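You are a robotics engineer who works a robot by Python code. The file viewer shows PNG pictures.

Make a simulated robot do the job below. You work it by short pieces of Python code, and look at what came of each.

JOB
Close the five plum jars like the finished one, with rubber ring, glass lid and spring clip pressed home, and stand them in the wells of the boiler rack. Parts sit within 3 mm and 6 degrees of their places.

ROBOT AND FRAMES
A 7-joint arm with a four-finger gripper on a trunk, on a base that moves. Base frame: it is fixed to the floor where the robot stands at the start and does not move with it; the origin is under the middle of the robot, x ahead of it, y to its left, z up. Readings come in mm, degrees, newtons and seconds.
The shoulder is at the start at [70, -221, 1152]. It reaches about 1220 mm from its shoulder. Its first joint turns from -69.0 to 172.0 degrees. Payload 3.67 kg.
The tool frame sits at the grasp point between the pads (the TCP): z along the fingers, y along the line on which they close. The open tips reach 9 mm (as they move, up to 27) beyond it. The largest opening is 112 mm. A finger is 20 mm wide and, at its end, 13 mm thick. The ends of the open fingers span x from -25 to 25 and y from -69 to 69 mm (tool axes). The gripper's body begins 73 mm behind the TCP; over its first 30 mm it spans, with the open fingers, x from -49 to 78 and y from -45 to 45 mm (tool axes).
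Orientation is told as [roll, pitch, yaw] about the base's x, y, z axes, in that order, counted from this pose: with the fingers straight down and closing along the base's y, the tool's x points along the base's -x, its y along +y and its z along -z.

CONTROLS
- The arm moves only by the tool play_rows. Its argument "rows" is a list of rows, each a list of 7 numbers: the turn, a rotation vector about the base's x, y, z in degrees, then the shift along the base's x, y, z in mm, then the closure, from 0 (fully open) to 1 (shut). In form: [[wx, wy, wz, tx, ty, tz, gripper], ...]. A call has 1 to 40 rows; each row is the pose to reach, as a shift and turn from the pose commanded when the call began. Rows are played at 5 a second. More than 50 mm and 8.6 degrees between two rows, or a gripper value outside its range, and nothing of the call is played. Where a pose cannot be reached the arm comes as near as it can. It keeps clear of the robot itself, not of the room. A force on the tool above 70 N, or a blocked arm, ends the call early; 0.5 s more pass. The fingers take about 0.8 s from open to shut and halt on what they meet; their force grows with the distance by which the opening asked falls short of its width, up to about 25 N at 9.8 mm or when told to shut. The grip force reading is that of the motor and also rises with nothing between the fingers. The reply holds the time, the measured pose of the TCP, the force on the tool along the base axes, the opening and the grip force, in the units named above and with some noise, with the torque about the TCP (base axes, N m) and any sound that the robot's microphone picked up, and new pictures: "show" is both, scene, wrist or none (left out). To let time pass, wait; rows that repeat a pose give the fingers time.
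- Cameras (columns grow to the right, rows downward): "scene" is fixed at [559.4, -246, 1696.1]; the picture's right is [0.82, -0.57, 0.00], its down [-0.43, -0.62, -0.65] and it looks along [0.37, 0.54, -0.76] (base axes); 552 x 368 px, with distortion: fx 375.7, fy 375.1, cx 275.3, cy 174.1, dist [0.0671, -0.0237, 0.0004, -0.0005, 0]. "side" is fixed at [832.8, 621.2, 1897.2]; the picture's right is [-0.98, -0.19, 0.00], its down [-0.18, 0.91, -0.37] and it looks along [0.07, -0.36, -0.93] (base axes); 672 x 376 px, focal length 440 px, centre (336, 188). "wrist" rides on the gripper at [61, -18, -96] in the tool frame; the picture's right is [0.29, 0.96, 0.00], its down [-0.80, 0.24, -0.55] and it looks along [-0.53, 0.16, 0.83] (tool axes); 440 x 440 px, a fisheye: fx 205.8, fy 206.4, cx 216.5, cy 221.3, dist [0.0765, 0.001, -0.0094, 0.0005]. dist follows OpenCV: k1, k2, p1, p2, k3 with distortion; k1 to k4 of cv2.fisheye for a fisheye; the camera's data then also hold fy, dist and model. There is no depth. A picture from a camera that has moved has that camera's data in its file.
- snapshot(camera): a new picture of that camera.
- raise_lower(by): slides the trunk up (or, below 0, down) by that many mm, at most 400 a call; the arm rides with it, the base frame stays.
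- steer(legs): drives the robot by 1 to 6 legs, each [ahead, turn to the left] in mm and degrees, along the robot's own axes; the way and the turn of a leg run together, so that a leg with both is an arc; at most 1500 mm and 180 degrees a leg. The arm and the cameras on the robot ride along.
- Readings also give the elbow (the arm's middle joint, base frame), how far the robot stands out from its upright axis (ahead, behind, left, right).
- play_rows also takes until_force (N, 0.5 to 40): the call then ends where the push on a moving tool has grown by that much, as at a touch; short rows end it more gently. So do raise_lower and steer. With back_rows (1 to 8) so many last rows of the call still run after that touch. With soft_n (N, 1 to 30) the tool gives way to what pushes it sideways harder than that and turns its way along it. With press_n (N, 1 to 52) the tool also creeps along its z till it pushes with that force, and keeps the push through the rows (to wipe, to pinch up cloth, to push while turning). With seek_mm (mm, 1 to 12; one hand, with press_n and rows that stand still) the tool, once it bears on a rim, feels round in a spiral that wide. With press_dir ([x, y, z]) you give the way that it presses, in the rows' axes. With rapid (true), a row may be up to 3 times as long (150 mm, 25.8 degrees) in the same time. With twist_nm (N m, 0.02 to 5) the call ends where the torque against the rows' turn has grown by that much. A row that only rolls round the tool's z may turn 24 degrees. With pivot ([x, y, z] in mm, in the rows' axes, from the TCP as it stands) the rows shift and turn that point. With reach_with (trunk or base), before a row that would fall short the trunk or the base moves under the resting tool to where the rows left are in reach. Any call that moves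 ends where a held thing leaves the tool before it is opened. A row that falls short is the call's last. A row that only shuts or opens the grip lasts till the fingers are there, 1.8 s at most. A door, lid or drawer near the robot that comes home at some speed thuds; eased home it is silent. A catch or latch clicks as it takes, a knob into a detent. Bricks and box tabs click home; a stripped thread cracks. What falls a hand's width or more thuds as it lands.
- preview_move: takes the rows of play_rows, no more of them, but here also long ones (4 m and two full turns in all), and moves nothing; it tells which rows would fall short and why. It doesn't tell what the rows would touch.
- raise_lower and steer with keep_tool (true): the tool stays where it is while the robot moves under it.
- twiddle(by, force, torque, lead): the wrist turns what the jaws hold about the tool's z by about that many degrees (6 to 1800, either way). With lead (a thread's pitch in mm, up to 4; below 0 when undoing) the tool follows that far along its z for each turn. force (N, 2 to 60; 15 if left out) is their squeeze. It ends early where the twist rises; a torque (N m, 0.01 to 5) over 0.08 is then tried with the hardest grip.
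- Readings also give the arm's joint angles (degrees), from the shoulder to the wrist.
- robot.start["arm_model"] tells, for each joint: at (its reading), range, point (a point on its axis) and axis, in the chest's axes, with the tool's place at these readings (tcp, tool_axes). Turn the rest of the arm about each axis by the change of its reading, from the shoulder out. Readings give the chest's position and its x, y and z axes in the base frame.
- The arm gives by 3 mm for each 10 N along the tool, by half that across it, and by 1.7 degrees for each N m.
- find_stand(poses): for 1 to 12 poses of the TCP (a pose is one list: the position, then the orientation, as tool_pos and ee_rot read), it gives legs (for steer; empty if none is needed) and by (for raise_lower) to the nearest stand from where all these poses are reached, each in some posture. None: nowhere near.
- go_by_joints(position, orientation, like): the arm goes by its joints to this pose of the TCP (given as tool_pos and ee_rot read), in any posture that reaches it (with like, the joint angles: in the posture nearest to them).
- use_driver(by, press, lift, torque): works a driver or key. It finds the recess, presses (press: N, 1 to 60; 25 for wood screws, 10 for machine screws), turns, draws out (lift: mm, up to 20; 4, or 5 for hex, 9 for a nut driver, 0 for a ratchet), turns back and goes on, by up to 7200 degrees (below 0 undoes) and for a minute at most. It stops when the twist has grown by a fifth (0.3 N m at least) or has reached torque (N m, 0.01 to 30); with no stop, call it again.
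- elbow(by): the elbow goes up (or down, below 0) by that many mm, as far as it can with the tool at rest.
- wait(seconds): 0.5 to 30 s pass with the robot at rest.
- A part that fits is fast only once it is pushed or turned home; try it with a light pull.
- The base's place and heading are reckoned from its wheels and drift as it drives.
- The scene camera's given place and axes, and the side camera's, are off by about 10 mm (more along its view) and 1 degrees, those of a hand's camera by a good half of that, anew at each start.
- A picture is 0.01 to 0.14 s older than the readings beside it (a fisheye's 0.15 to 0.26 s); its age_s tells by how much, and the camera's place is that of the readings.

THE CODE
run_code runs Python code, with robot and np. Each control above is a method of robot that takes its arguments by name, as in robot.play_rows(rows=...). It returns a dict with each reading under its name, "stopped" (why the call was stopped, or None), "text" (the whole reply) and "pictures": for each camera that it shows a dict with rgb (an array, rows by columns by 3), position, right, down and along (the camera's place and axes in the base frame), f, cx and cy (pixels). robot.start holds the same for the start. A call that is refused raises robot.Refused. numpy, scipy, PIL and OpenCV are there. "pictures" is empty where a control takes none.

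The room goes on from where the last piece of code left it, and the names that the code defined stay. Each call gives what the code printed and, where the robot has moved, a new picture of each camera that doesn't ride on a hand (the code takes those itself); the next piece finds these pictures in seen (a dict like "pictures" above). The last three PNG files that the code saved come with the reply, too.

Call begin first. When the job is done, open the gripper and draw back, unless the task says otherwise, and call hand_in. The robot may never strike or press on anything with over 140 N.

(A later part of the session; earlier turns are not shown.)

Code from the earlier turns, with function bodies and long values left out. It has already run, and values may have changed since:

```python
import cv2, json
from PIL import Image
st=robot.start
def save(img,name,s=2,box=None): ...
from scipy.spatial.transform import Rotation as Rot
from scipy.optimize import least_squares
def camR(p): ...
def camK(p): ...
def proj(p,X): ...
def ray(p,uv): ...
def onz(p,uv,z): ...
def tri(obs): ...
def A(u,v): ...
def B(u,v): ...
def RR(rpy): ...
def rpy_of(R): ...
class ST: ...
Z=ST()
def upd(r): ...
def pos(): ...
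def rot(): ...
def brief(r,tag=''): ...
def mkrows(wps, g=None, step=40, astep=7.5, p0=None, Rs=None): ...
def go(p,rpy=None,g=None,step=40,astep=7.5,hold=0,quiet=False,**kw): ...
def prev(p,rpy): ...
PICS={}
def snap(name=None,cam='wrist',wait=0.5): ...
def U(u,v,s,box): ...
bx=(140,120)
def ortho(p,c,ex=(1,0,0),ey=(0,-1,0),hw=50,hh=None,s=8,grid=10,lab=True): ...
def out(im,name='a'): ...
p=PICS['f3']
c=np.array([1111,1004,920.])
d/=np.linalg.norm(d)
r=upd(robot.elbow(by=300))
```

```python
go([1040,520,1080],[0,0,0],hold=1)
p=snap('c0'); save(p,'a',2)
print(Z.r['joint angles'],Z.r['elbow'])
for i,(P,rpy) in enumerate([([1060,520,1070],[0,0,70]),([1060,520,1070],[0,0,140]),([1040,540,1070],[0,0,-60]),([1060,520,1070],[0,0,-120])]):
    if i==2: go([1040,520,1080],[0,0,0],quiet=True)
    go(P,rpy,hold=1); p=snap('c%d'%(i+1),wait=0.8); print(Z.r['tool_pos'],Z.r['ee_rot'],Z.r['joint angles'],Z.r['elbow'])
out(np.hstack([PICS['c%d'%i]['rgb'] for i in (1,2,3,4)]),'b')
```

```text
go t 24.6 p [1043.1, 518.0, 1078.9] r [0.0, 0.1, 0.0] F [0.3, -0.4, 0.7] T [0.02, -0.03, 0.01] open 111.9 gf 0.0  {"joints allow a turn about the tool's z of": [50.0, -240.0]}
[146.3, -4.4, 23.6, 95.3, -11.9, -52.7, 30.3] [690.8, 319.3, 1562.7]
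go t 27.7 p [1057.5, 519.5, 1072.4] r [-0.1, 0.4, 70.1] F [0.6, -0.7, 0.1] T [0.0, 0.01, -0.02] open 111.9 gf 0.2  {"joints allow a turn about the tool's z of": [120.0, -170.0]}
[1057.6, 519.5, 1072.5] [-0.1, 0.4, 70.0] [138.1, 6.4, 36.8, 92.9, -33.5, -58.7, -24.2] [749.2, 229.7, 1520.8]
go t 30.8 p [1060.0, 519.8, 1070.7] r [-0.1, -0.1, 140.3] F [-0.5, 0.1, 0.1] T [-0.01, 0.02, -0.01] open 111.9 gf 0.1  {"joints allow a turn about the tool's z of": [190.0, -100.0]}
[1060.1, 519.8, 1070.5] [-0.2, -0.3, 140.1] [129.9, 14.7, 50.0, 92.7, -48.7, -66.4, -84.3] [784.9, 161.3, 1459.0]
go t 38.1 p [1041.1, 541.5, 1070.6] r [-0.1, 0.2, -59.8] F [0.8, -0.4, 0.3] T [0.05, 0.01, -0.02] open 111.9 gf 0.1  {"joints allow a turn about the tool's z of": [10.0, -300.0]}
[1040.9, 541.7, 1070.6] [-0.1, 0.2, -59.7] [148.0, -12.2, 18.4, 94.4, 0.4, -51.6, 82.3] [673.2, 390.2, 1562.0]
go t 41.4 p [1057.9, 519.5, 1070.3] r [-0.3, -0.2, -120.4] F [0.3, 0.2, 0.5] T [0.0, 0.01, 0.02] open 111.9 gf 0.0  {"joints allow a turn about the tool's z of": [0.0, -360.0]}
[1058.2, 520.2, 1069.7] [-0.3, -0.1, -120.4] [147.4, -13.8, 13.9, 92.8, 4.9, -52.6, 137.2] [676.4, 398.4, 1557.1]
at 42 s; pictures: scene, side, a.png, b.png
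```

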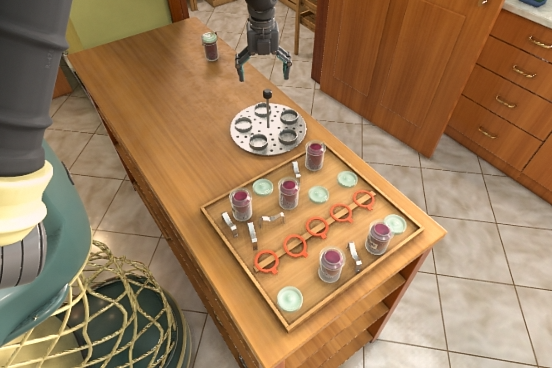

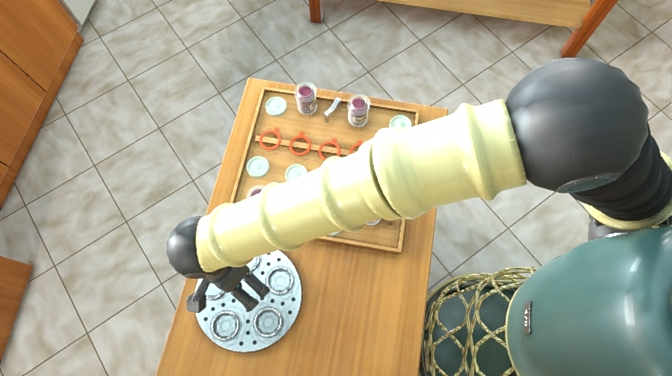

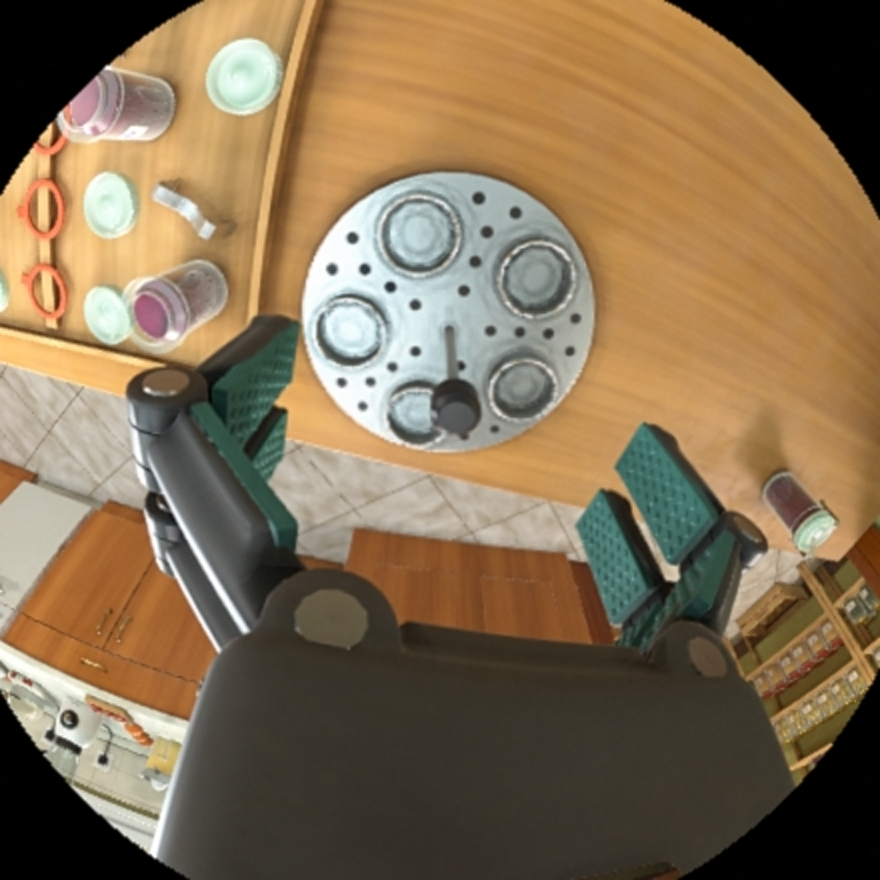

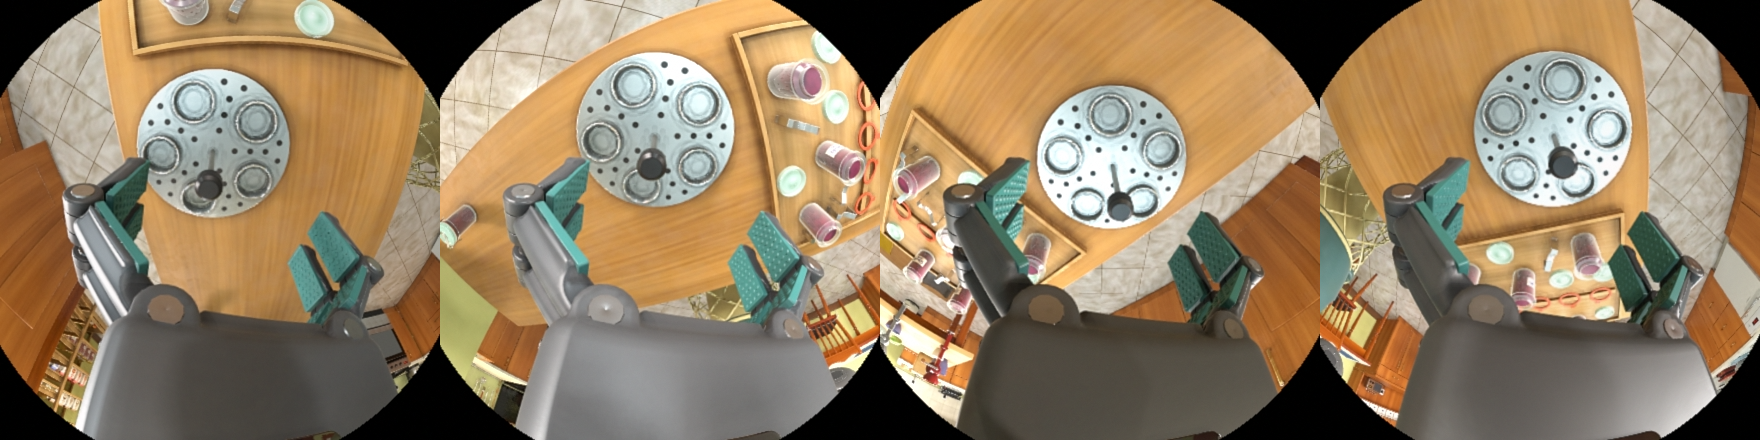

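```python
def fine(p,rpy=None,tol=0.35,atol=0.25,n=3,step=40,g=None,quiet=True):
    R=rot() if rpy is None else (RR(rpy) if np.ndim(rpy)==1 else rpy)
    for i in range(n+1):
        r=go(p,R,g=g,step=step,hold=2,quiet=True)
        if r['stopped']: return r
        e=np.linalg.norm(pos()-p); a=np.degrees(Rot.from_matrix(rot()@R.T).magnitude())
        if e<tol and a<atol: break
    if not quiet: brief(r,'fine%d'%i)
    return r
views=[([930,521,1060],[0,0,-90]),([930,521,940],[0,0,-90]),([950,521,940],[0,0,0]),([930,540,940],[0,0,80]),([930,540,1060],[0,0,80]),([990,521,1060],[0,-25,0]),([1010,521,1090],[0,20,0]),([1030,480,1090],[25,0,0]),([1030,570,1090],[-25,0,0])]
for i,(P,rpy) in enumerate(views):
    go(P,rpy,hold=2,quiet=True); p=snap('c%d'%(i+5),wait=0.8); print(Z.r['tool_pos'],Z.r['ee_rot'],Z.r['joint angles'],Z.r['elbow'])
out(np.vstack([np.hstack([PICS['c%d'%(5+3*j+i)]['rgb'] for i in range(3)]) for j in range(3)]),'b')
```

```text
[930.6, 521.0, 1060.1] [0.2, 0.0, -89.9] [156.0, -8.4, 23.6, 111.5, -3.7, -43.1, 118.3] [615.9, 354.8, 1604.1]
[929.3, 516.3, 938.3] [0.2, 0.0, -89.9] [146.3, -11.7, 21.3, 113.9, -5.4, -30.6, 119.5] [686.6, 384.7, 1553.0]
[951.8, 525.3, 942.0] [0.2, 0.0, -0.1] [136.9, 3.4, 33.8, 110.4, -40.0, -40.2, 57.8] [757.1, 256.6, 1511.4]
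[928.2, 538.8, 939.9] [-0.4, 0.0, 80.1] [128.3, 13.0, 47.1, 112.7, -60.2, -50.8, -4.9] [797.8, 177.2, 1447.3]
[930.6, 539.7, 1057.5] [0.2, 0.0, 80.1] [134.7, 16.7, 52.8, 110.2, -51.7, -61.1, -10.6] [753.6, 146.0, 1493.3]
[990.8, 520.0, 1063.9] [-0.1, -25.0, -0.2] [154.4, -3.1, 29.0, 116.2, -53.4, -26.1, 72.9] [630.2, 313.6, 1605.9]
[1010.9, 522.2, 1089.2] [0.1, 20.2, 0.1] [132.4, 10.0, 43.5, 88.2, -25.7, -78.1, 44.0] [778.0, 202.5, 1480.7]
[1028.7, 479.6, 1089.5] [24.8, -0.2, -0.2] [135.7, 26.8, 43.8, 103.6, -31.8, -46.6, 40.5] [731.7, 52.1, 1475.1]
[1031.0, 570.2, 1088.1] [-25.0, -0.1, 0.0] [139.8, -9.2, 36.0, 86.3, -37.3, -76.2, 52.7] [726.0, 375.1, 1519.8]
at 69 s; pictures: scene, side, b.png
```

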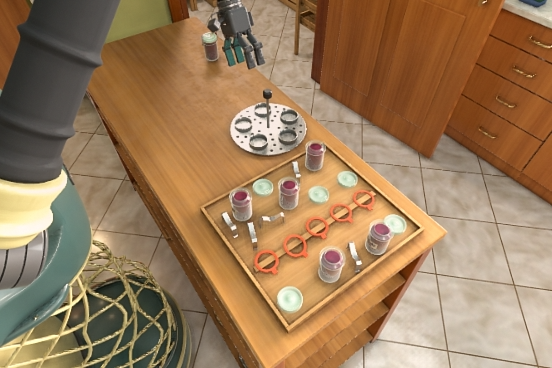

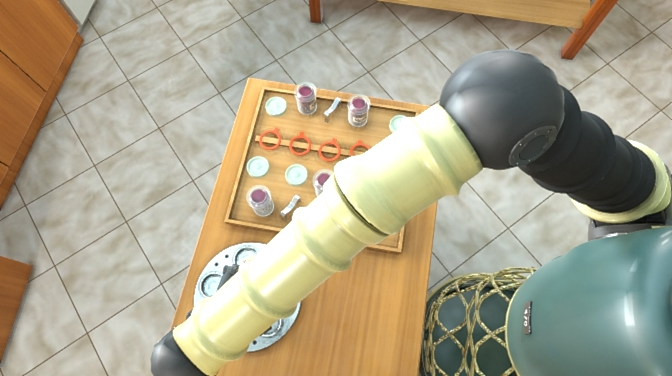

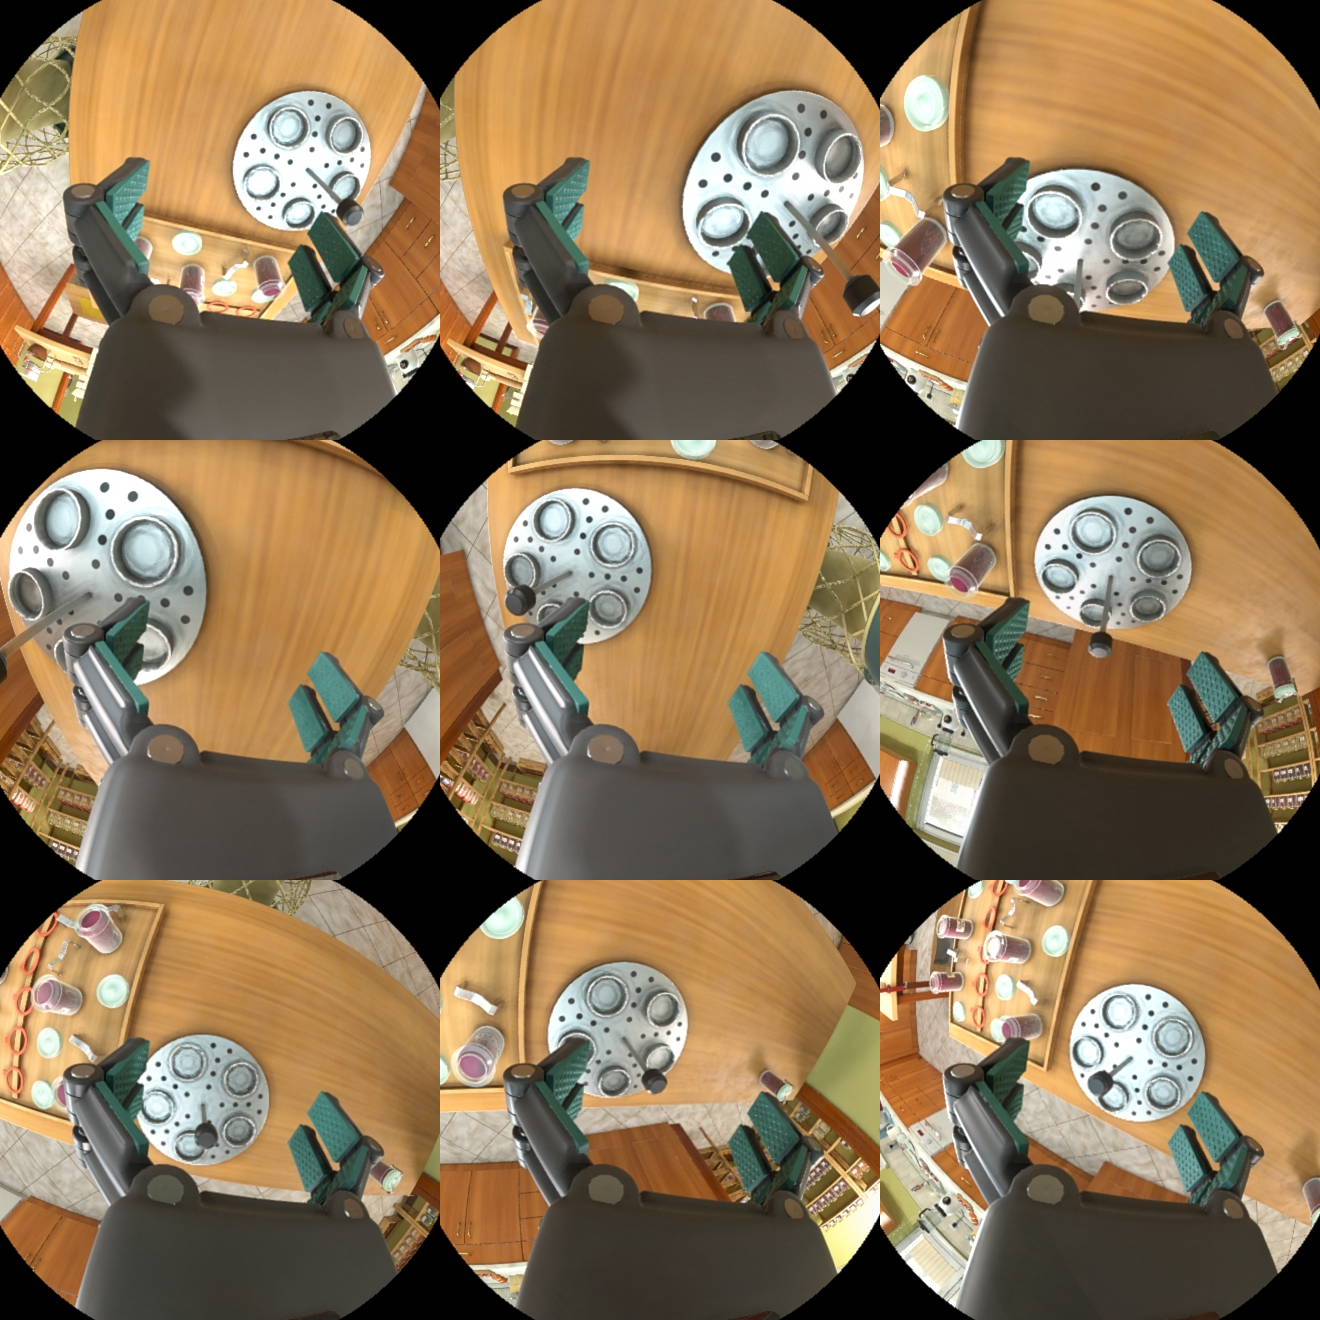

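```python
from scipy import ndimage as ndi
def holes(p,z=858,c=(1060,521)):
    s=3;hw=135
    im=ortho(p,[c[0],c[1],z],hw=hw,s=s,grid=0); g=im.astype(float).mean(2)
    bg=cv2.medianBlur(g.astype(np.uint8),55).astype(float)
    rel=1-g/np.maximum(bg,1)
    lab,n=ndi.label(rel>0.25); res=[]
    for i,sl in enumerate(ndi.find_objects(lab)):
        m=lab[sl]==i+1; a=m.sum()/s/s; h,w=m.shape
        if 25<a<75 and 0.75<h/w<1.33 and m.sum()/(h*w)>0.66:
            yy,xx=np.nonzero(m); ww=np.minimum(rel[sl][m],0.45)-0.2; x=(xx@ww/ww.sum()+sl[1].start+.5)/s-hw; y=(yy@ww/ww.sum()+sl[0].start+.5)/s-hw
            if np.hypot(x,y)<118: res.append([c[0]+x,c[1]-y,z])
    return np.array(res),im
H={};ims=[]
for i in range(14):
    H[i],im=holes(PICS['c%d'%i]); 
    for X in H[i]: cv2.circle(im,(int((X[0]-1060+135)*3),int((521-X[1]+135)*3)),14,(255,0,0),2)
    ims.append(cv2.resize(im,(330,330))); print(i,len(H[i]),end='; ')
ims.append(ims[0]*0)
out(np.vstack([np.hstack(ims[5*j:5*j+5]) for j in range(3)]))
```

```text
0 20; 1 24; 2 23; 3 20; 4 19; 5 22; 6 17; 7 17; 8 18; 9 20; 10 22; 11 20; 12 20; 13 19;
at 69 s; pictures: a.png
```

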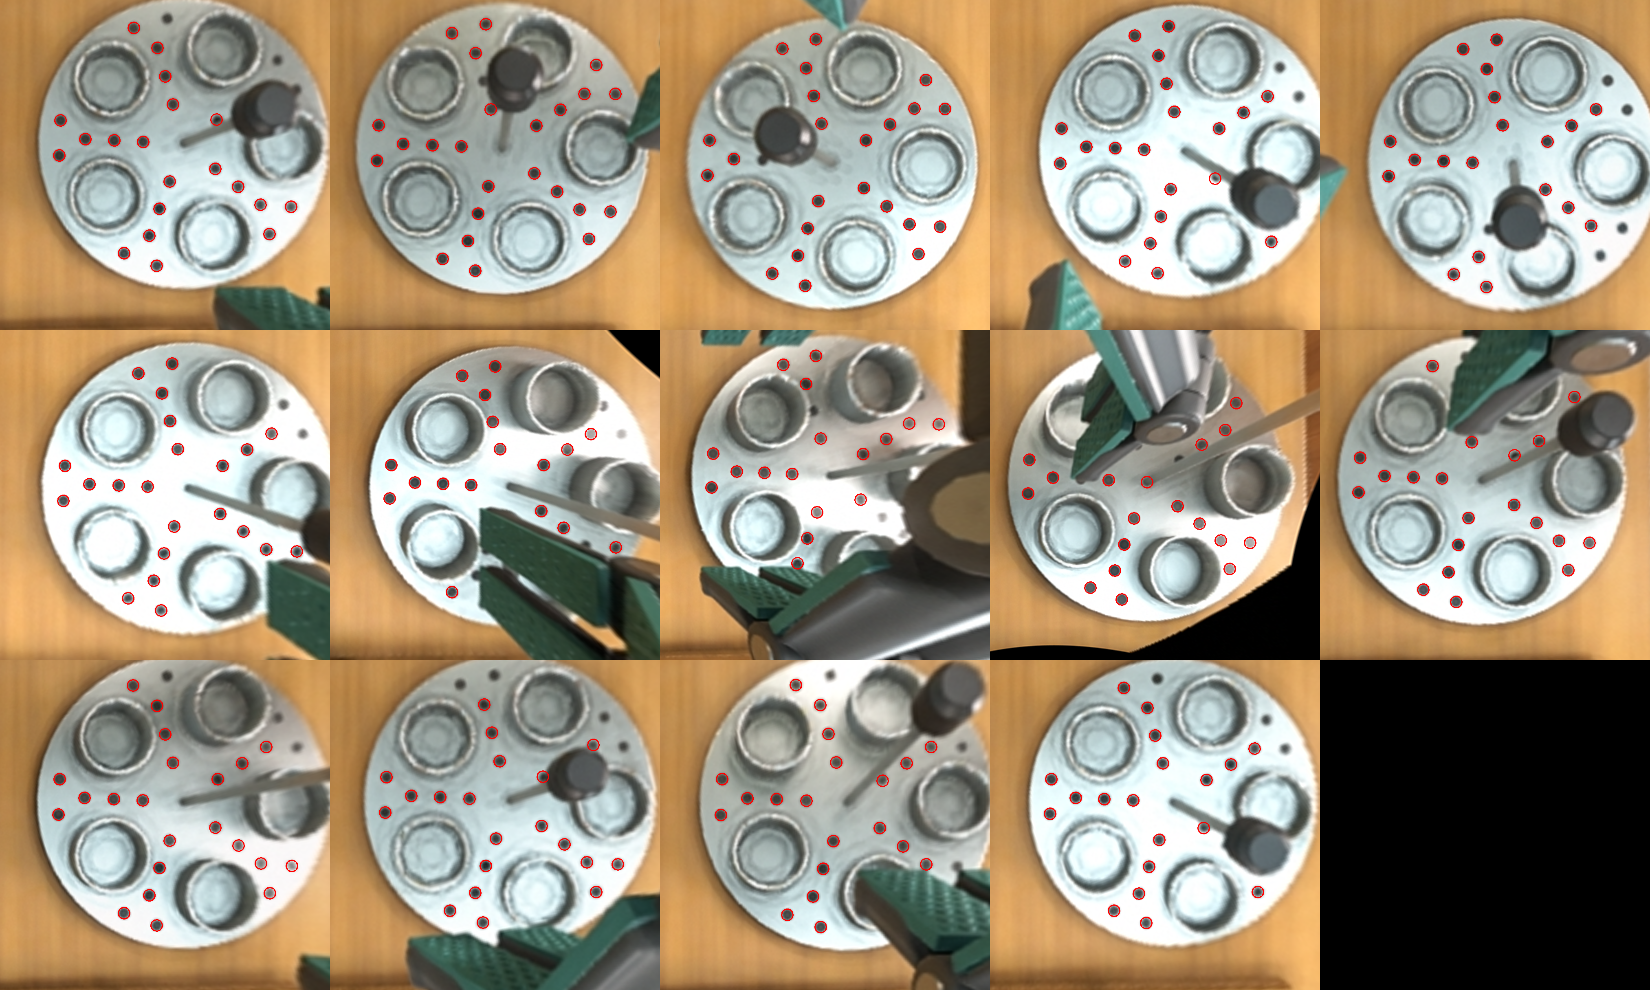

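```python
ref=H[1][:,:2].copy()
obs=[]
def align(P,ref):
    best=None
    for a in P:
        for b in ref:
            t=b-a
            if np.linalg.norm(t)>30: continue
            d=np.linalg.norm((P+t)[:,None]-ref[None],axis=2); sc=np.exp(-(d.min(1)/4)**2).sum()
            if best is None or sc>best[0]: best=(sc,t)
    t=best[1]; d=np.linalg.norm((P+t)[:,None]-ref[None],axis=2)
    return d.argmin(1),d.min(1)
for i in range(14):
    p=PICS['c%d'%i]; j,d=align(H[i][:,:2],ref)
    for k in range(len(j)):
        if d[k]<7: obs.append((i,j[k],proj(p,H[i][k])[0]))
print(len(obs))
def corr(p,x):
    # x: shift (3) and rotvec deg (3) in the camera frame
    q=dict(p); R=camR(p); q['position']=np.array(p['position'])+R.T@x[:3]
    R2=Rot.from_rotvec(x[3:6],degrees=True).as_matrix()@R
    q['right'],q['down'],q['along']=R2; return q
def resid(x):
    pts=np.c_[x[7:].reshape(-1,2),np.full(len(ref),x[6])]; o=[]
    for i in range(14):
        oo=[q for q in obs if q[0]==i]; q=corr(PICS['c%d'%i],x[:6])
        o.append(proj(q,pts[[a[1] for a in oo]])-np.array([a[2] for a in oo]))
    return np.vstack(o).ravel()
x0=np.r_[np.zeros(6),858,ref.ravel()]
sol=least_squares(resid,x0,loss='soft_l1',f_scale=0.3)
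np.set_printoptions(precision=2)
print(sol.x[:7],np.sqrt(np.mean(sol.fun**2)))
e=sol.fun.reshape(-1,2); ii=np.array([q[0] for q in obs])
for i in range(14): print(i,e[ii==i].mean(0),e[ii==i].std(0))
J=sol.jac; print(np.sqrt(np.diag(np.linalg.pinv(J.T@J))[:7])*0.3)
CAL=sol.x[:6].copy(); HP=sol.x[7:].reshape(-1,2)
p=PICS['c0']; q=corr(p,CAL); print('cam in tool',p['tR'].T@(p['position']-p['tp']),p['tR'].T@(q['position']-p['tp']))
```

```text
270
[ -7.57  -3.11 -12.59   0.1    0.37   0.18 849.81] 0.37414142084348767
0 [-0.   0.7] [0.16 0.06]
1 [ 0.12 -0.18] [0.2  0.07]
2 [ 0.1  -0.43] [0.1 0.1]
3 [ 0.29 -0.4 ] [0.31 0.1 ]
4 [-0.16  0.2 ] [0.16 0.09]
5 [-0.15 -0.06] [0.04 0.08]
6 [-0.3   0.07] [0.1  0.14]
7 [0.41 0.28] [0.25 0.13]
8 [-0.16 -0.02] [0.15 0.19]
9 [0.06 0.16] [0.21 0.31]
10 [-0.27  0.07] [0.25 0.07]
11 [-1.08  0.25] [0.23 0.13]
12 [ 0.33 -0.5 ] [0.19 0.2 ]
13 [ 0.19 -0.01] [0.11 0.16]
[0.25 0.2  0.2  0.03 0.04 0.03 0.21]
cam in tool [ 62.37 -20.8  -96.79] [  69.36  -30.8  -105.54]
at 69 s; pictures: none, as the robot has not moved
```

```python
for i in range(14):
    p=PICS['c%d'%i]; print(i,p['tR'].T@(p['position']-p['tp']), np.round(p['tR'].T@p['along'],4).tolist(), np.round(p['tR'].T@p['right'],4).tolist(),p['age_s'])
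p=st['pictures']['wrist'];R=RR(st['ee_rot']); print(R.T@(p['position']-st['tool_pos']),np.round(R.T@p['along'],4).tolist())
for n in ('f1','f2','f3'):
    p=PICS[n]; print(n,p['tR'].T@(p['position']-p['tp']), np.round(p['tR'].T@p['along'],4).tolist())
print(Z.r['text'])
```

```text
0 [ 62.37 -20.8  -96.79] [-0.5309, 0.1598, 0.8322] [0.2872, 0.9579, -0.0007] 0.211
1 [ 60.48 -18.32 -97.55] [-0.5335, 0.1579, 0.8309] [0.2886, 0.9574, 0.0035] 0.201
2 [ 58.89 -18.32 -96.25] [-0.5303, 0.1594, 0.8327] [0.2881, 0.9576, 0.0002] 0.217
3 [ 59.96 -19.54 -97.86] [-0.5311, 0.1599, 0.8321] [0.288, 0.9576, -0.0003] 0.217
4 [ 60.49 -18.25 -97.71] [-0.5317, 0.1618, 0.8314] [0.2899, 0.9571, -0.0008] 0.2
5 [ 59.93 -18.86 -96.47] [-0.5308, 0.16, 0.8323] [0.2887, 0.9574, 0.0] 0.216
6 [ 61.23 -18.56 -96.07] [-0.5313, 0.1601, 0.8319] [0.2888, 0.9573, 0.0001] 0.216
7 [ 60.87 -19.77 -95.27] [-0.5291, 0.158, 0.8338] [0.2882, 0.9576, 0.0013] 0.215
8 [ 61.35 -18.49 -96.57] [-0.5307, 0.1587, 0.8326] [0.2858, 0.9583, -0.0005] 0.215
9 [ 60.88 -18.41 -96.76] [-0.5278, 0.158, 0.8346] [0.2877, 0.9577, 0.0006] 0.215
10 [ 61.53 -17.21 -97.4 ] [-0.5328, 0.1609, 0.8309] [0.2879, 0.9577, -0.0007] 0.198
11 [ 63.13 -16.59 -97.1 ] [-0.5308, 0.16, 0.8323] [0.2876, 0.9577, -0.0007] 0.214
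12 [ 59.72 -17.94 -97.09] [-0.5308, 0.1596, 0.8324] [0.2888, 0.9573, 0.0006] 0.197
13 [ 59.73 -19.73 -96.73] [-0.5284, 0.158, 0.8342] [0.2878, 0.9577, 0.0008] 0.197
[ 61.37 -17.3  -96.79] [-0.531, 0.1576, 0.8327]
f1 [ 59.45 -18.24 -96.53] [-0.5313, 0.1585, 0.8322]
f2 [ 62.43 -18.63 -96.88] [-0.5303, 0.1595, 0.8327]
f3 [ 61.3  -16.89 -97.32] [-0.5304, 0.1573, 0.833]
t: 68.9
tool_pos: [1031.0, 570.2, 1088.1]
ee_rot: [-25.0, -0.1, 0.0]
contact_force: [0.2, -0.3, 0.3]
mean force: [-0.05, -0.08, 0.1]
torque: [0.03, 0.03, -0.01]
opening: 111.9
grip_force: 0.0
joint angles: [139.8, -9.2, 36.0, 86.3, -37.3, -76.2, 52.7]
elbow: [726.0, 375.1, 1519.8]
trunk travel left (down, up): [-600.0, 240.0]
robot x, y, heading: [303.3, 480.3, 0.8]
stands out: [792.0, 280.0, 300.0, 300.0]
chest position: [305.1, 481.8, 1151.2]
chest axes: [[0.9999, 0.0154, -0.0002], [-0.0154, 0.9999, 0.0], [0.0002, 0.0, 1.0]]
at 69 s; pictures: none, as the robot has not moved
```

```python
Cs=[PICS['c%d'%i] for i in range(14)]
M_t=np.mean([p['tR'].T@(p['position']-p['tp']) for p in Cs],0)
M_R=Rot.from_matrix([camR(p)@p['tR'] for p in Cs]).mean().as_matrix()
def fromtool(p):
    q=dict(p); q['position']=p['tp']+p['tR']@M_t; q['right'],q['down'],q['along']=M_R@p['tR'].T; return q
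def fit(mode,intr=False):
    def resid(x):
        pts=np.c_[x[10:].reshape(-1,2),np.full(len(ref),x[6])]; o=[]
        for i in range(14):
            oo=[q for q in obs if q[0]==i]; p=Cs[i] if mode==0 else fromtool(Cs[i]); q=corr(p,x[:6])
            if intr: q['f']=p['f']*(1+x[7]/100);q['fy']=p['fy']*(1+x[7]/100);q['cx']=p['cx']+x[8];q['cy']=p['cy']+x[9]
            o.append(proj(q,pts[[a[1] for a in oo]])-np.array([a[2] for a in oo]))
        return np.r_[np.vstack(o).ravel(),x[7:10]*1e-3]
    sol=least_squares(resid,np.r_[np.zeros(6),858,0,0,0,ref.ravel()],loss='soft_l1',f_scale=0.3)
    print(mode,intr,sol.x[:10],np.sqrt(np.mean(sol.fun**2)))
    e=sol.fun[:-3].reshape(-1,2)
    print(np.array([e[ii==i].mean(0) for i in range(14)]).T)
    return sol
for m in (0,1):
    for it in (False,True): s_=fit(m,it)
```

```text
0 False [ -7.57  -3.11 -12.59   0.1    0.37   0.18 849.81  -0.     0.    -0.  ] 0.3731064615165549
[[-0.    0.12  0.1   0.29 -0.16 -0.15 -0.3   0.41 -0.16  0.06 -0.27 -1.08  0.33  0.19]
 [ 0.7  -0.18 -0.43 -0.4   0.2  -0.06  0.07  0.28 -0.02  0.16  0.07  0.25 -0.5  -0.01]]
0 True [ -7.95  -2.6  -12.94   0.37   0.69   0.22 849.9    0.09  -1.44   1.24] 0.372991646817885
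[[-0.01  0.12  0.09  0.27 -0.21 -0.12 -0.2   0.4  -0.08  0.   -0.27 -1.12  0.32  0.17]
 [ 0.68 -0.19 -0.42 -0.43  0.18 -0.01  0.11  0.2  -0.02  0.19  0.06  0.24 -0.51  0.  ]]
1 False [ -7.38  -6.47 -10.95   0.47   0.48   0.07 847.52  -0.    -0.    -0.  ] 0.46226333442466605
[[-0.65 -0.4  -0.    0.04  0.5  -0.07  0.15 -0.2  -0.16 -0.19  1.24  0.59  0.09  0.05]
 [-0.51  0.64  0.32  0.07  0.7   0.01 -0.11 -0.8   0.02 -0.5  -0.07 -0.07  0.2  -0.23]]
1 True [ -7.59  -6.52 -11.81   0.22   0.73   0.1  847.61   0.34  -1.1   -0.91] 0.45546796033111564
[[-0.68 -0.42 -0.03  0.01  0.46 -0.02  0.22 -0.24 -0.06 -0.22  1.21  0.51  0.07  0.03]
 [-0.53  0.64  0.32  0.07  0.7  -0.01 -0.08 -0.71  0.03 -0.54 -0.06 -0.06  0.18 -0.25]]
at 69 s; pictures: none, as the robot has not moved
```

```python
def blend(p,a,b):
    t=fromtool(p); q=dict(p); q['position']=(1-a)*np.array(p['position'])+a*t['position']
    Ra=Rot.from_matrix(camR(p)).as_matrix(); w=Rot.from_matrix(camR(t)@Ra.T).as_rotvec()
    q['right'],q['down'],q['along']=Rot.from_rotvec(w*b).as_matrix()@Ra; return q
def resid(x):
    pts=np.c_[x[9:].reshape(-1,2),np.full(len(ref),x[6])]; o=[]
    for i in range(14):
        oo=[q for q in obs if q[0]==i]; q=corr(blend(Cs[i],x[7],x[8]),x[:6])
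        o.append(proj(q,pts[[a[1] for a in oo]])-np.array([a[2] for a in oo]))
    return np.vstack(o).ravel()
sol=least_squares(resid,np.r_[np.zeros(6),858,.5,.5,ref.ravel()],loss='soft_l1',f_scale=0.3)
print(sol.x[:9],np.sqrt(np.mean(sol.fun**2)))
e=sol.fun.reshape(-1,2); print(np.array([e[ii==i].mean(0) for i in range(14)]).T)
# repeat pictures at rest: is the difference constant?
for k in range(5):
    p=snap(); print(p['tp'],p['position'],p['tR'].T@(p['position']-p['tp']),Z.r['chest position'],Z.r['robot x, y, heading'])
```

```text
[ -7.34  -4.33 -12.09   0.25   0.46   0.08 849.17   0.5    0.22] 0.21894836303019521
[[-0.43 -0.    0.1   0.11  0.11 -0.1  -0.05  0.1  -0.26 -0.05  0.3  -0.26  0.28  0.01]
 [ 0.09  0.01 -0.07 -0.13  0.41 -0.   -0.07 -0.1   0.05  0.05 -0.05  0.04 -0.09  0.01]]
[1031.   570.2 1088.1] [ 971.1  593.1 1184. ] [ 59.73 -19.82 -96.69] [305.1, 481.7, 1151.2] [303.3, 480.3, 0.8]
[1031.   570.2 1088.1] [ 971.1  593.1 1183.9] [ 59.73 -19.78 -96.6 ] [305.1, 481.7, 1151.2] [303.3, 480.3, 0.8]
[1031.1  570.2 1088.1] [ 971.1  593.1 1184. ] [ 59.83 -19.82 -96.69] [305.1, 481.7, 1151.2] [303.3, 480.3, 0.8]
[1031.   570.2 1088.1] [ 971.1  593.1 1184. ] [ 59.73 -19.82 -96.69] [305.1, 481.7, 1151.2] [303.3, 480.3, 0.8]
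[1031.   570.2 1088.1] [ 971.1  593.1 1184. ] [ 59.73 -19.82 -96.69] [305.1, 481.7, 1151.2] [303.3, 480.3, 0.8]
at 71 s; pictures: scene, side
```

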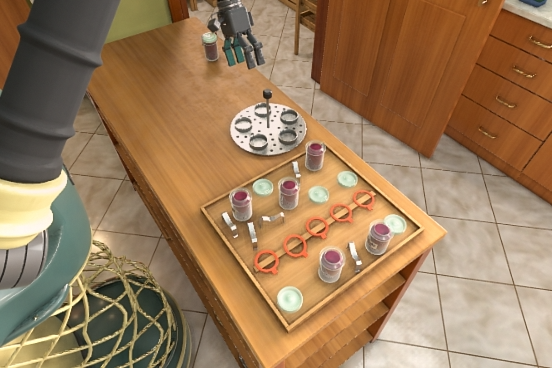

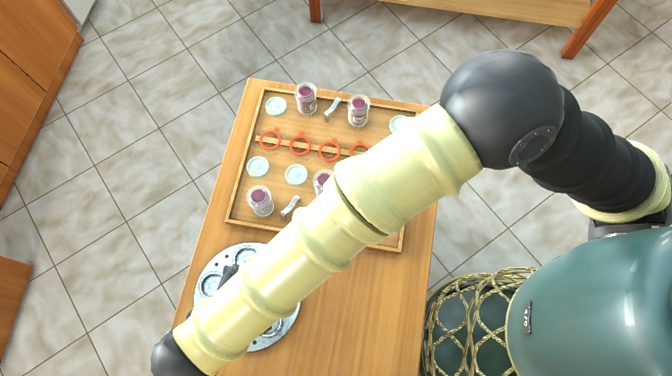

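```python
CAL=sol.x[:6].copy(); HP=sol.x[9:].reshape(-1,2)
def toolcam(p):
    q=dict(p); q['tp']=np.zeros(3); q['tR']=np.eye(3); return corr(fromtool(q),CAL)
def calib(p): return corr(blend(p,.5,.35),CAL)
t=toolcam(Cs[7]); print(t['position'])
def mark(p,X,box=(0,0,440,440),s=2,col=(255,0,0),im=None,r=2):
    if im is None: im=cv2.resize(np.ascontiguousarray(p['rgb'][box[1]:box[3],box[0]:box[2]]),None,fx=s,fy=s,interpolation=cv2.INTER_CUBIC)
    for uv in proj(p,X): cv2.circle(im,(int(round((uv[0]-box[0]+.5)*s-.5)),int(round((uv[1]-box[1]+.5)*s-.5))),r,col,-1)
    return im
pts=[[x,y,9] for x in(-25,-5,5,25) for y in(-56,56)]+[[0,0,0]]
bx=(50,130,400,330)
im=mark(t,pts,bx,4,r=4)
q=dict(Cs[7]); q['tp']=np.zeros(3); q['tR']=np.eye(3)
im=mark(fromtool(q),pts,bx,4,(0,0,255),im,r=4)
out(im)
```

```text
[  68.51  -28.62 -104.49]
at 71 s; pictures: a.png
```

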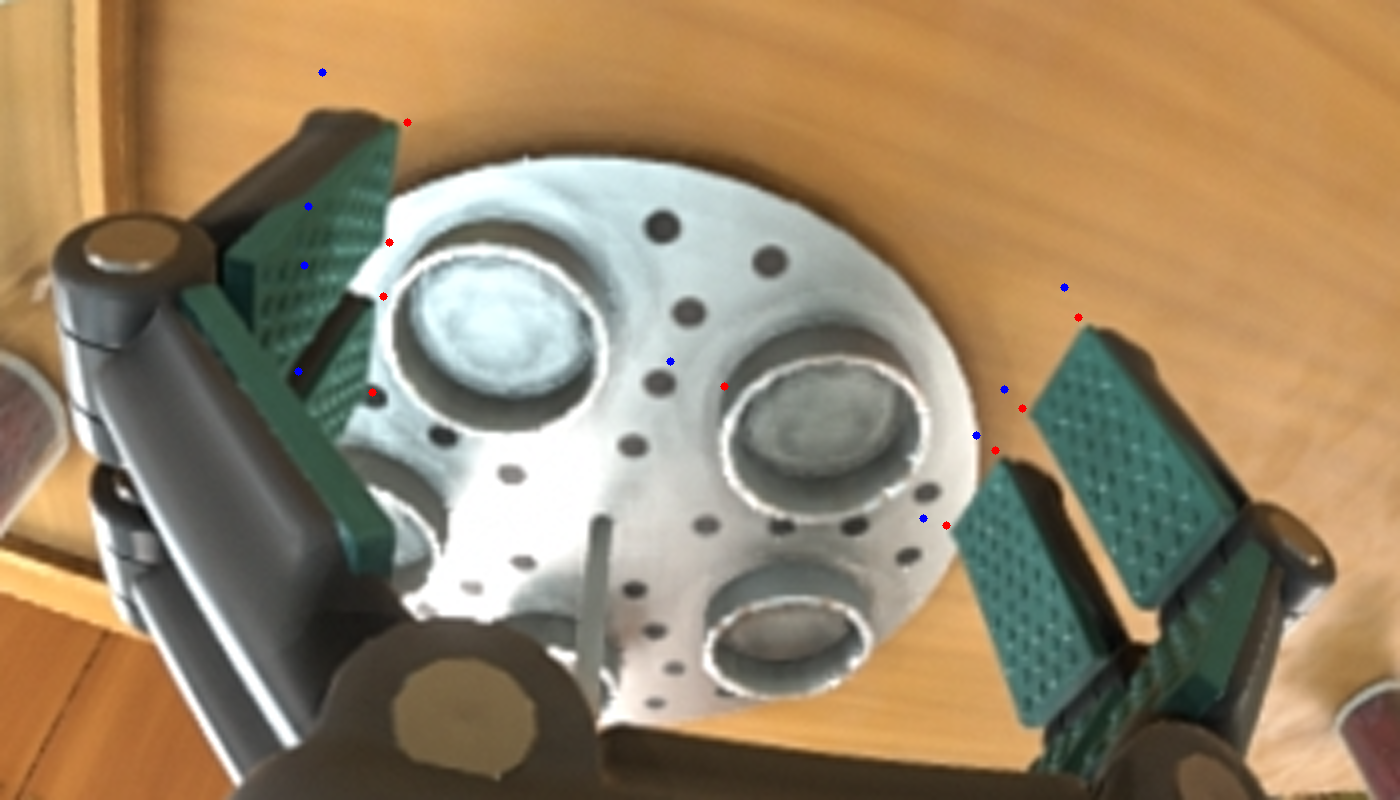

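```python
Z.cp=pos(); Z.cR=rot(); LOG=[]
def toR(rpy): return Z.cR if rpy is None else (RR(rpy) if np.ndim(rpy)==1 else np.array(rpy))
def path(wps,g=None,step=40,astep=7.5,hold=0,quiet=True,tag='go',**kw):
    if g is not None: Z.g=g
    wps=[(np.array(p,float),None if R is None else toR(R)) for p,R in wps]
    rows=mkrows(wps,step=step,astep=astep,p0=Z.cp,Rs=Z.cR); rows+=[rows[-1]]*hold
    assert len(rows)<=40,len(rows)
    r=upd(robot.play_rows(rows=rows,**kw))
    short=any('reach' in k for k in r)
    if r['stopped'] or short or 'press_n' in kw or 'soft_n' in kw:
        Z.cp=pos(); Z.cR=rot(); quiet=False
    else:
        Z.cp=Z.cp+np.array(rows[-1][3:6]); Z.cR=Rot.from_rotvec(rows[-1][:3],degrees=True).as_matrix()@Z.cR
    if not quiet: brief(r,tag)
    return r
def go(p,rpy=None,**kw): return path([(p,rpy)],**kw)
def look(name=None,wait=0.6):
    p=snap(None,wait=wait); p['cp']=Z.cp.copy(); p['cR']=Z.cR.copy()
    Rc=M_R.T@camR(p); Rc=Rot.from_matrix(Rc.T).as_matrix()   # tool rotation from the camera
    tc=p['position']-Rc@M_t
    p['e1']=p['tp']-Z.cp; p['e2']=tc-Z.cp
    p['a1']=Rot.from_matrix(p['tR']@Z.cR.T).as_rotvec(degrees=True); p['a2']=Rot.from_matrix(Rc@Z.cR.T).as_rotvec(degrees=True)
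    LOG.append((Z.cp.copy(),p['e1'],p['e2'],p['a1'],p['a2']))
    q=calib(p)
    if name: PICS[name]=q
    return q
go([1000,400,1080],[0,0,0])
k=0
for x,y in [(1100,260),(1100,130),(1080,20),(950,20),(950,130),(950,260),(820,260),(820,130),(820,20)]:
    go([x,y,1010],[0,0,0],hold=1); p=look('s%d'%k); k+=1
    print(Z.cp,p['e1'],p['e2'],p['a1'],p['a2'],Z.r['elbow'],Z.r['joint angles'])
out(np.vstack([np.hstack([PICS['s%d'%(3*j+i)]['rgb'] for i in range(3)]) for j in range(3)]),'b')
```

```text
[1100.  260. 1010.] [ 0.3 -0.5  1.9] [-0.02 -1.42  0.53] [-0.   0.   0.4] [0.03 0.05 0.28] [735.6, 52.7, 1467.6] [135.7, 26.3, 27.4, 95.5, -45.5, -57.8, 32.9]
[1100.  130. 1010.] [0.  3.7 3.2] [0.46 3.6  1.58] [-0.   0.   0.4] [0.02 0.09 0.42] [700.9, -22.6, 1451.8] [137.6, 35.1, 22.7, 93.6, -48.6, -60.3, 24.4]
[1080.   20. 1010.] [2.8 2.5 5.6] [0.89 1.89 4.24] [ 0.  -0.1  0.3] [0.03 0.14 0.39] [655.4, -80.4, 1431.1] [141.0, 42.8, 18.3, 91.8, -51.5, -63.4, 16.9]
[ 950.   20. 1010.] [-0.5  5.1  4.2] [-0.88  6.02  3.88] [ 0.  -0.1  0.3] [0.06 0.01 0.37] [549.8, -126.6, 1455.1] [157.5, 49.0, 7.3, 111.4, -58.3, -60.5, 24.5]
[ 950.  130. 1010.] [2.  2.3 0.5] [2.43 2.12 2.83] [ 0.2 -0.1  0.2] [ 0.11 -0.02  0.19] [595.7, -73.4, 1485.3] [152.2, 41.8, 14.7, 115.7, -55.9, -56.0, 34.2]
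[ 950.  260. 1010.] [-1.2  0.5  2.6] [-0.07  0.71  1.11] [ 0.2 -0.1  0.2] [0.22 0.04 0.2 ] [652.8, 8.3, 1515.9] [147.6, 31.1, 22.9, 118.0, -51.3, -51.1, 44.0]
[ 820.  260. 1010.] [ 0.7  2.8 -0.3] [-0.22  2.86 -0.96] [ 0.2 -0.1  0.2] [0.13 0.07 0.2 ] [582.2, -6.6, 1548.9] [157.9, 32.7, 18.1, 135.3, -55.5, -45.7, 52.8]
[ 820.  130. 1010.] [-0.1  2.3  0.3] [-0.98  2.04  0.83] [ 0.2 -0.1  0.2] [0.26 0.03 0.26] [498.8, -101.9, 1506.9] [167.3, 44.8, 3.6, 132.9, -61.0, -53.0, 40.5]
[ 820.   20. 1010.] [1.  1.2 1.2] [ 0.25 -0.88  1.95] [0.1 0.4 0.1] [0.19 0.37 0.26] [499.1, 9.0, 1589.7] [169.4, 28.4, -18.7, 127.1, -37.4, -39.2, 6.0]
at 95 s; pictures: scene, side, b.png
```

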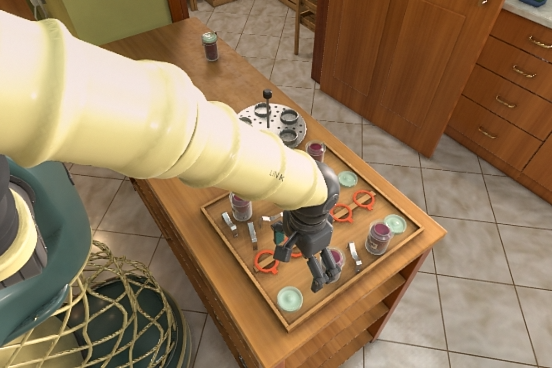

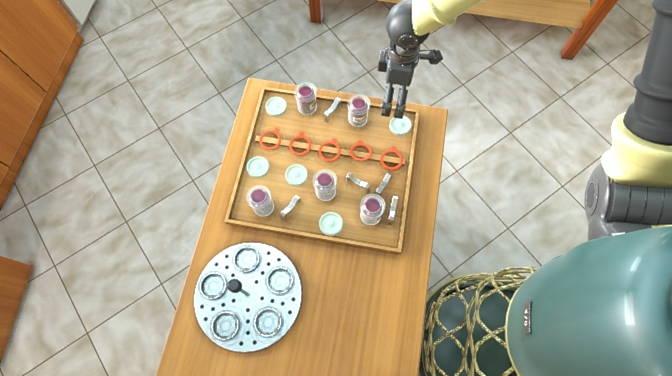

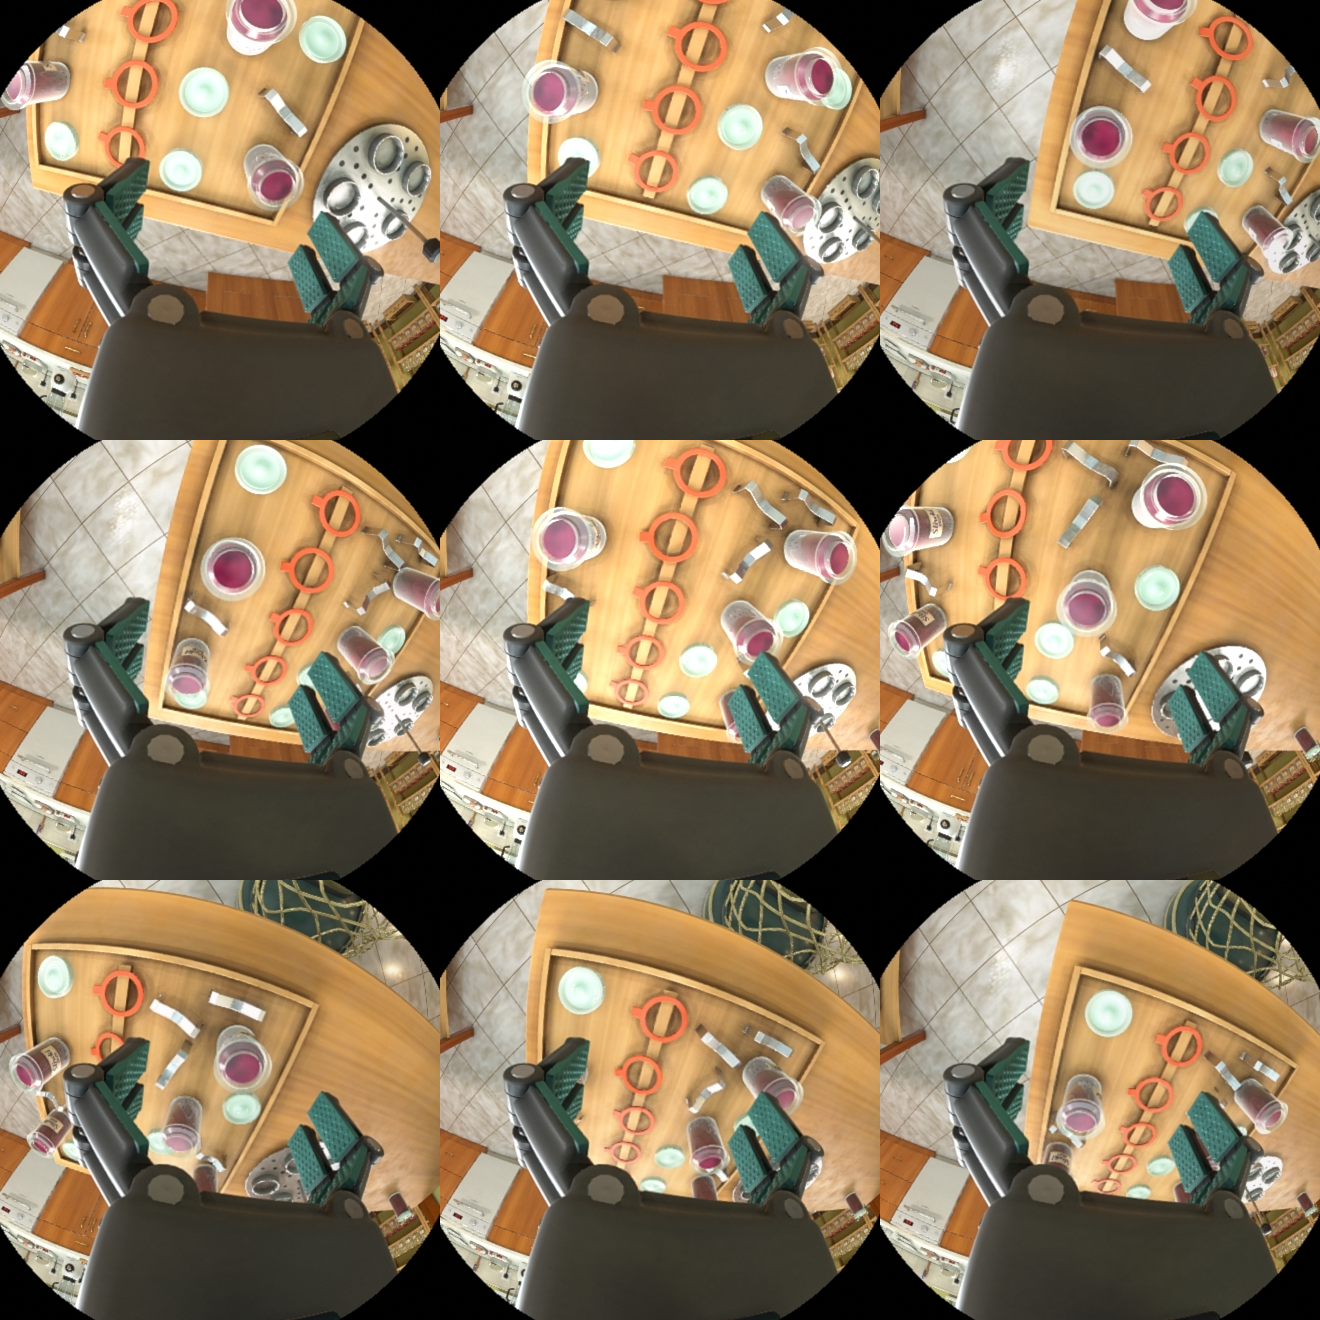

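```python
S=[PICS['s%d'%i] for i in range(9)]
def T(i,u,v): return (S[i],np.array([u-440*(i%3),v-440*(i//3)],float))
pts={'ring5':[T(0,122,148),T(1,655,170),T(2,1166,203)],'ring4':[T(0,133,84),T(1,676,110),T(2,1188,153)],'ring3':[T(1,701,46),T(2,1214,98),T(4,661,601),T(5,1005,578)],
'ring2':[T(3,310,570),T(4,673,536),T(5,1005,513)],'ring1':[T(3,339,513),T(4,700,471),T(6,121,992),T(7,663,1018),T(8,1180,1045)],
'lidA':[T(3,260,469),T(7,581,989),T(8,1108,1012),T(6,55,976)],'lidD':[T(0,203,92),T(1,740,127),T(2,1235,167),T(4,698,659)],
'jarA':[T(3,232,569),T(4,560,540),T(8,1082,1121)],'jarB':[T(2,1100,137),T(1,548,90)],'jarC':[T(0,275,187),T(1,796,211),T(5,1108,716)],'jarD':[T(5,1088,609),T(1,821,78),T(4,758,643)],'jarE':[T(5,1175,495),T(6,245,1069),T(4,839,558)]}
for k,v in pts.items(): print(k,*tri(v))
out(np.hstack([ortho(S[4],[930,150,858],hw=200,s=2.2,grid=50),ortho(S[0],[1030,230,858],hw=200,s=2.2,grid=50)]))
save(S[5],'b',5,(130,0,350,250))
save(S[1],'c',5,(60,0,330,220))
```

```text
ring5 [1119.88  128.2   863.54] [array([ 0.1, -1.5]), array([0.6, 0.2]), array([-0.8,  1. ])]
ring4 [1041.26  128.45  856.98] [array([ 0.4, -0.1]), array([-0.9, -0.2]), array([0.4, 0.2])]
ring3 [960.24 130.89 855.47] [array([-1.5, -0.5]), array([ 0.7, -0.3]), array([ 0.1, -0.1]), array([0.8, 0.8])]
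ring2 [879.37 118.89 859.4 ] [array([ 0.7, -0.3]), array([-1. ,  0.1]), array([0.4, 0.3])]
ring1 [797.54 123.99 857.32] [array([-0.8, -0.5]), array([-1.3,  0.2]), array([0.3, 0.3]), array([-0.2, -0. ]), array([1.8, 0.2])]
lidA [789.36  16.88 853.  ] [array([-0.8, -0.2]), array([0.1, 0.4]), array([0.6, 0.1]), array([-0.1, -0.3])]
lidD [1031.72  212.62  853.27] [array([ 0.9, -0.2]), array([-0.5, -0.9]), array([-0.1,  0.5]), array([-0.2,  0.4])]
jarA [906.3   18.04 925.19] [array([0.6, 1.3]), array([-0.2, -0.8]), array([-0.4, -0.4])]
jarB [1048.19    5.61  925.52] [array([ 0., -0.]), array([-0.,  0.])]
jarC [1097.52  313.66  914.28] [array([-0.6, -2.6]), array([0.2, 3.1]), array([ 0.2, -0.8])]
jarD [949.86 242.49 924.51] [array([-0.1,  1.2]), array([-1.2, -0.8]), array([ 1.2, -0.3])]
jarE [826.01 282.92 928.41] [array([1.2, 1.4]), array([-1.5, -0.8]), array([ 0.6, -0.3])]
at 95 s; pictures: a.png, b.png, c.png
```

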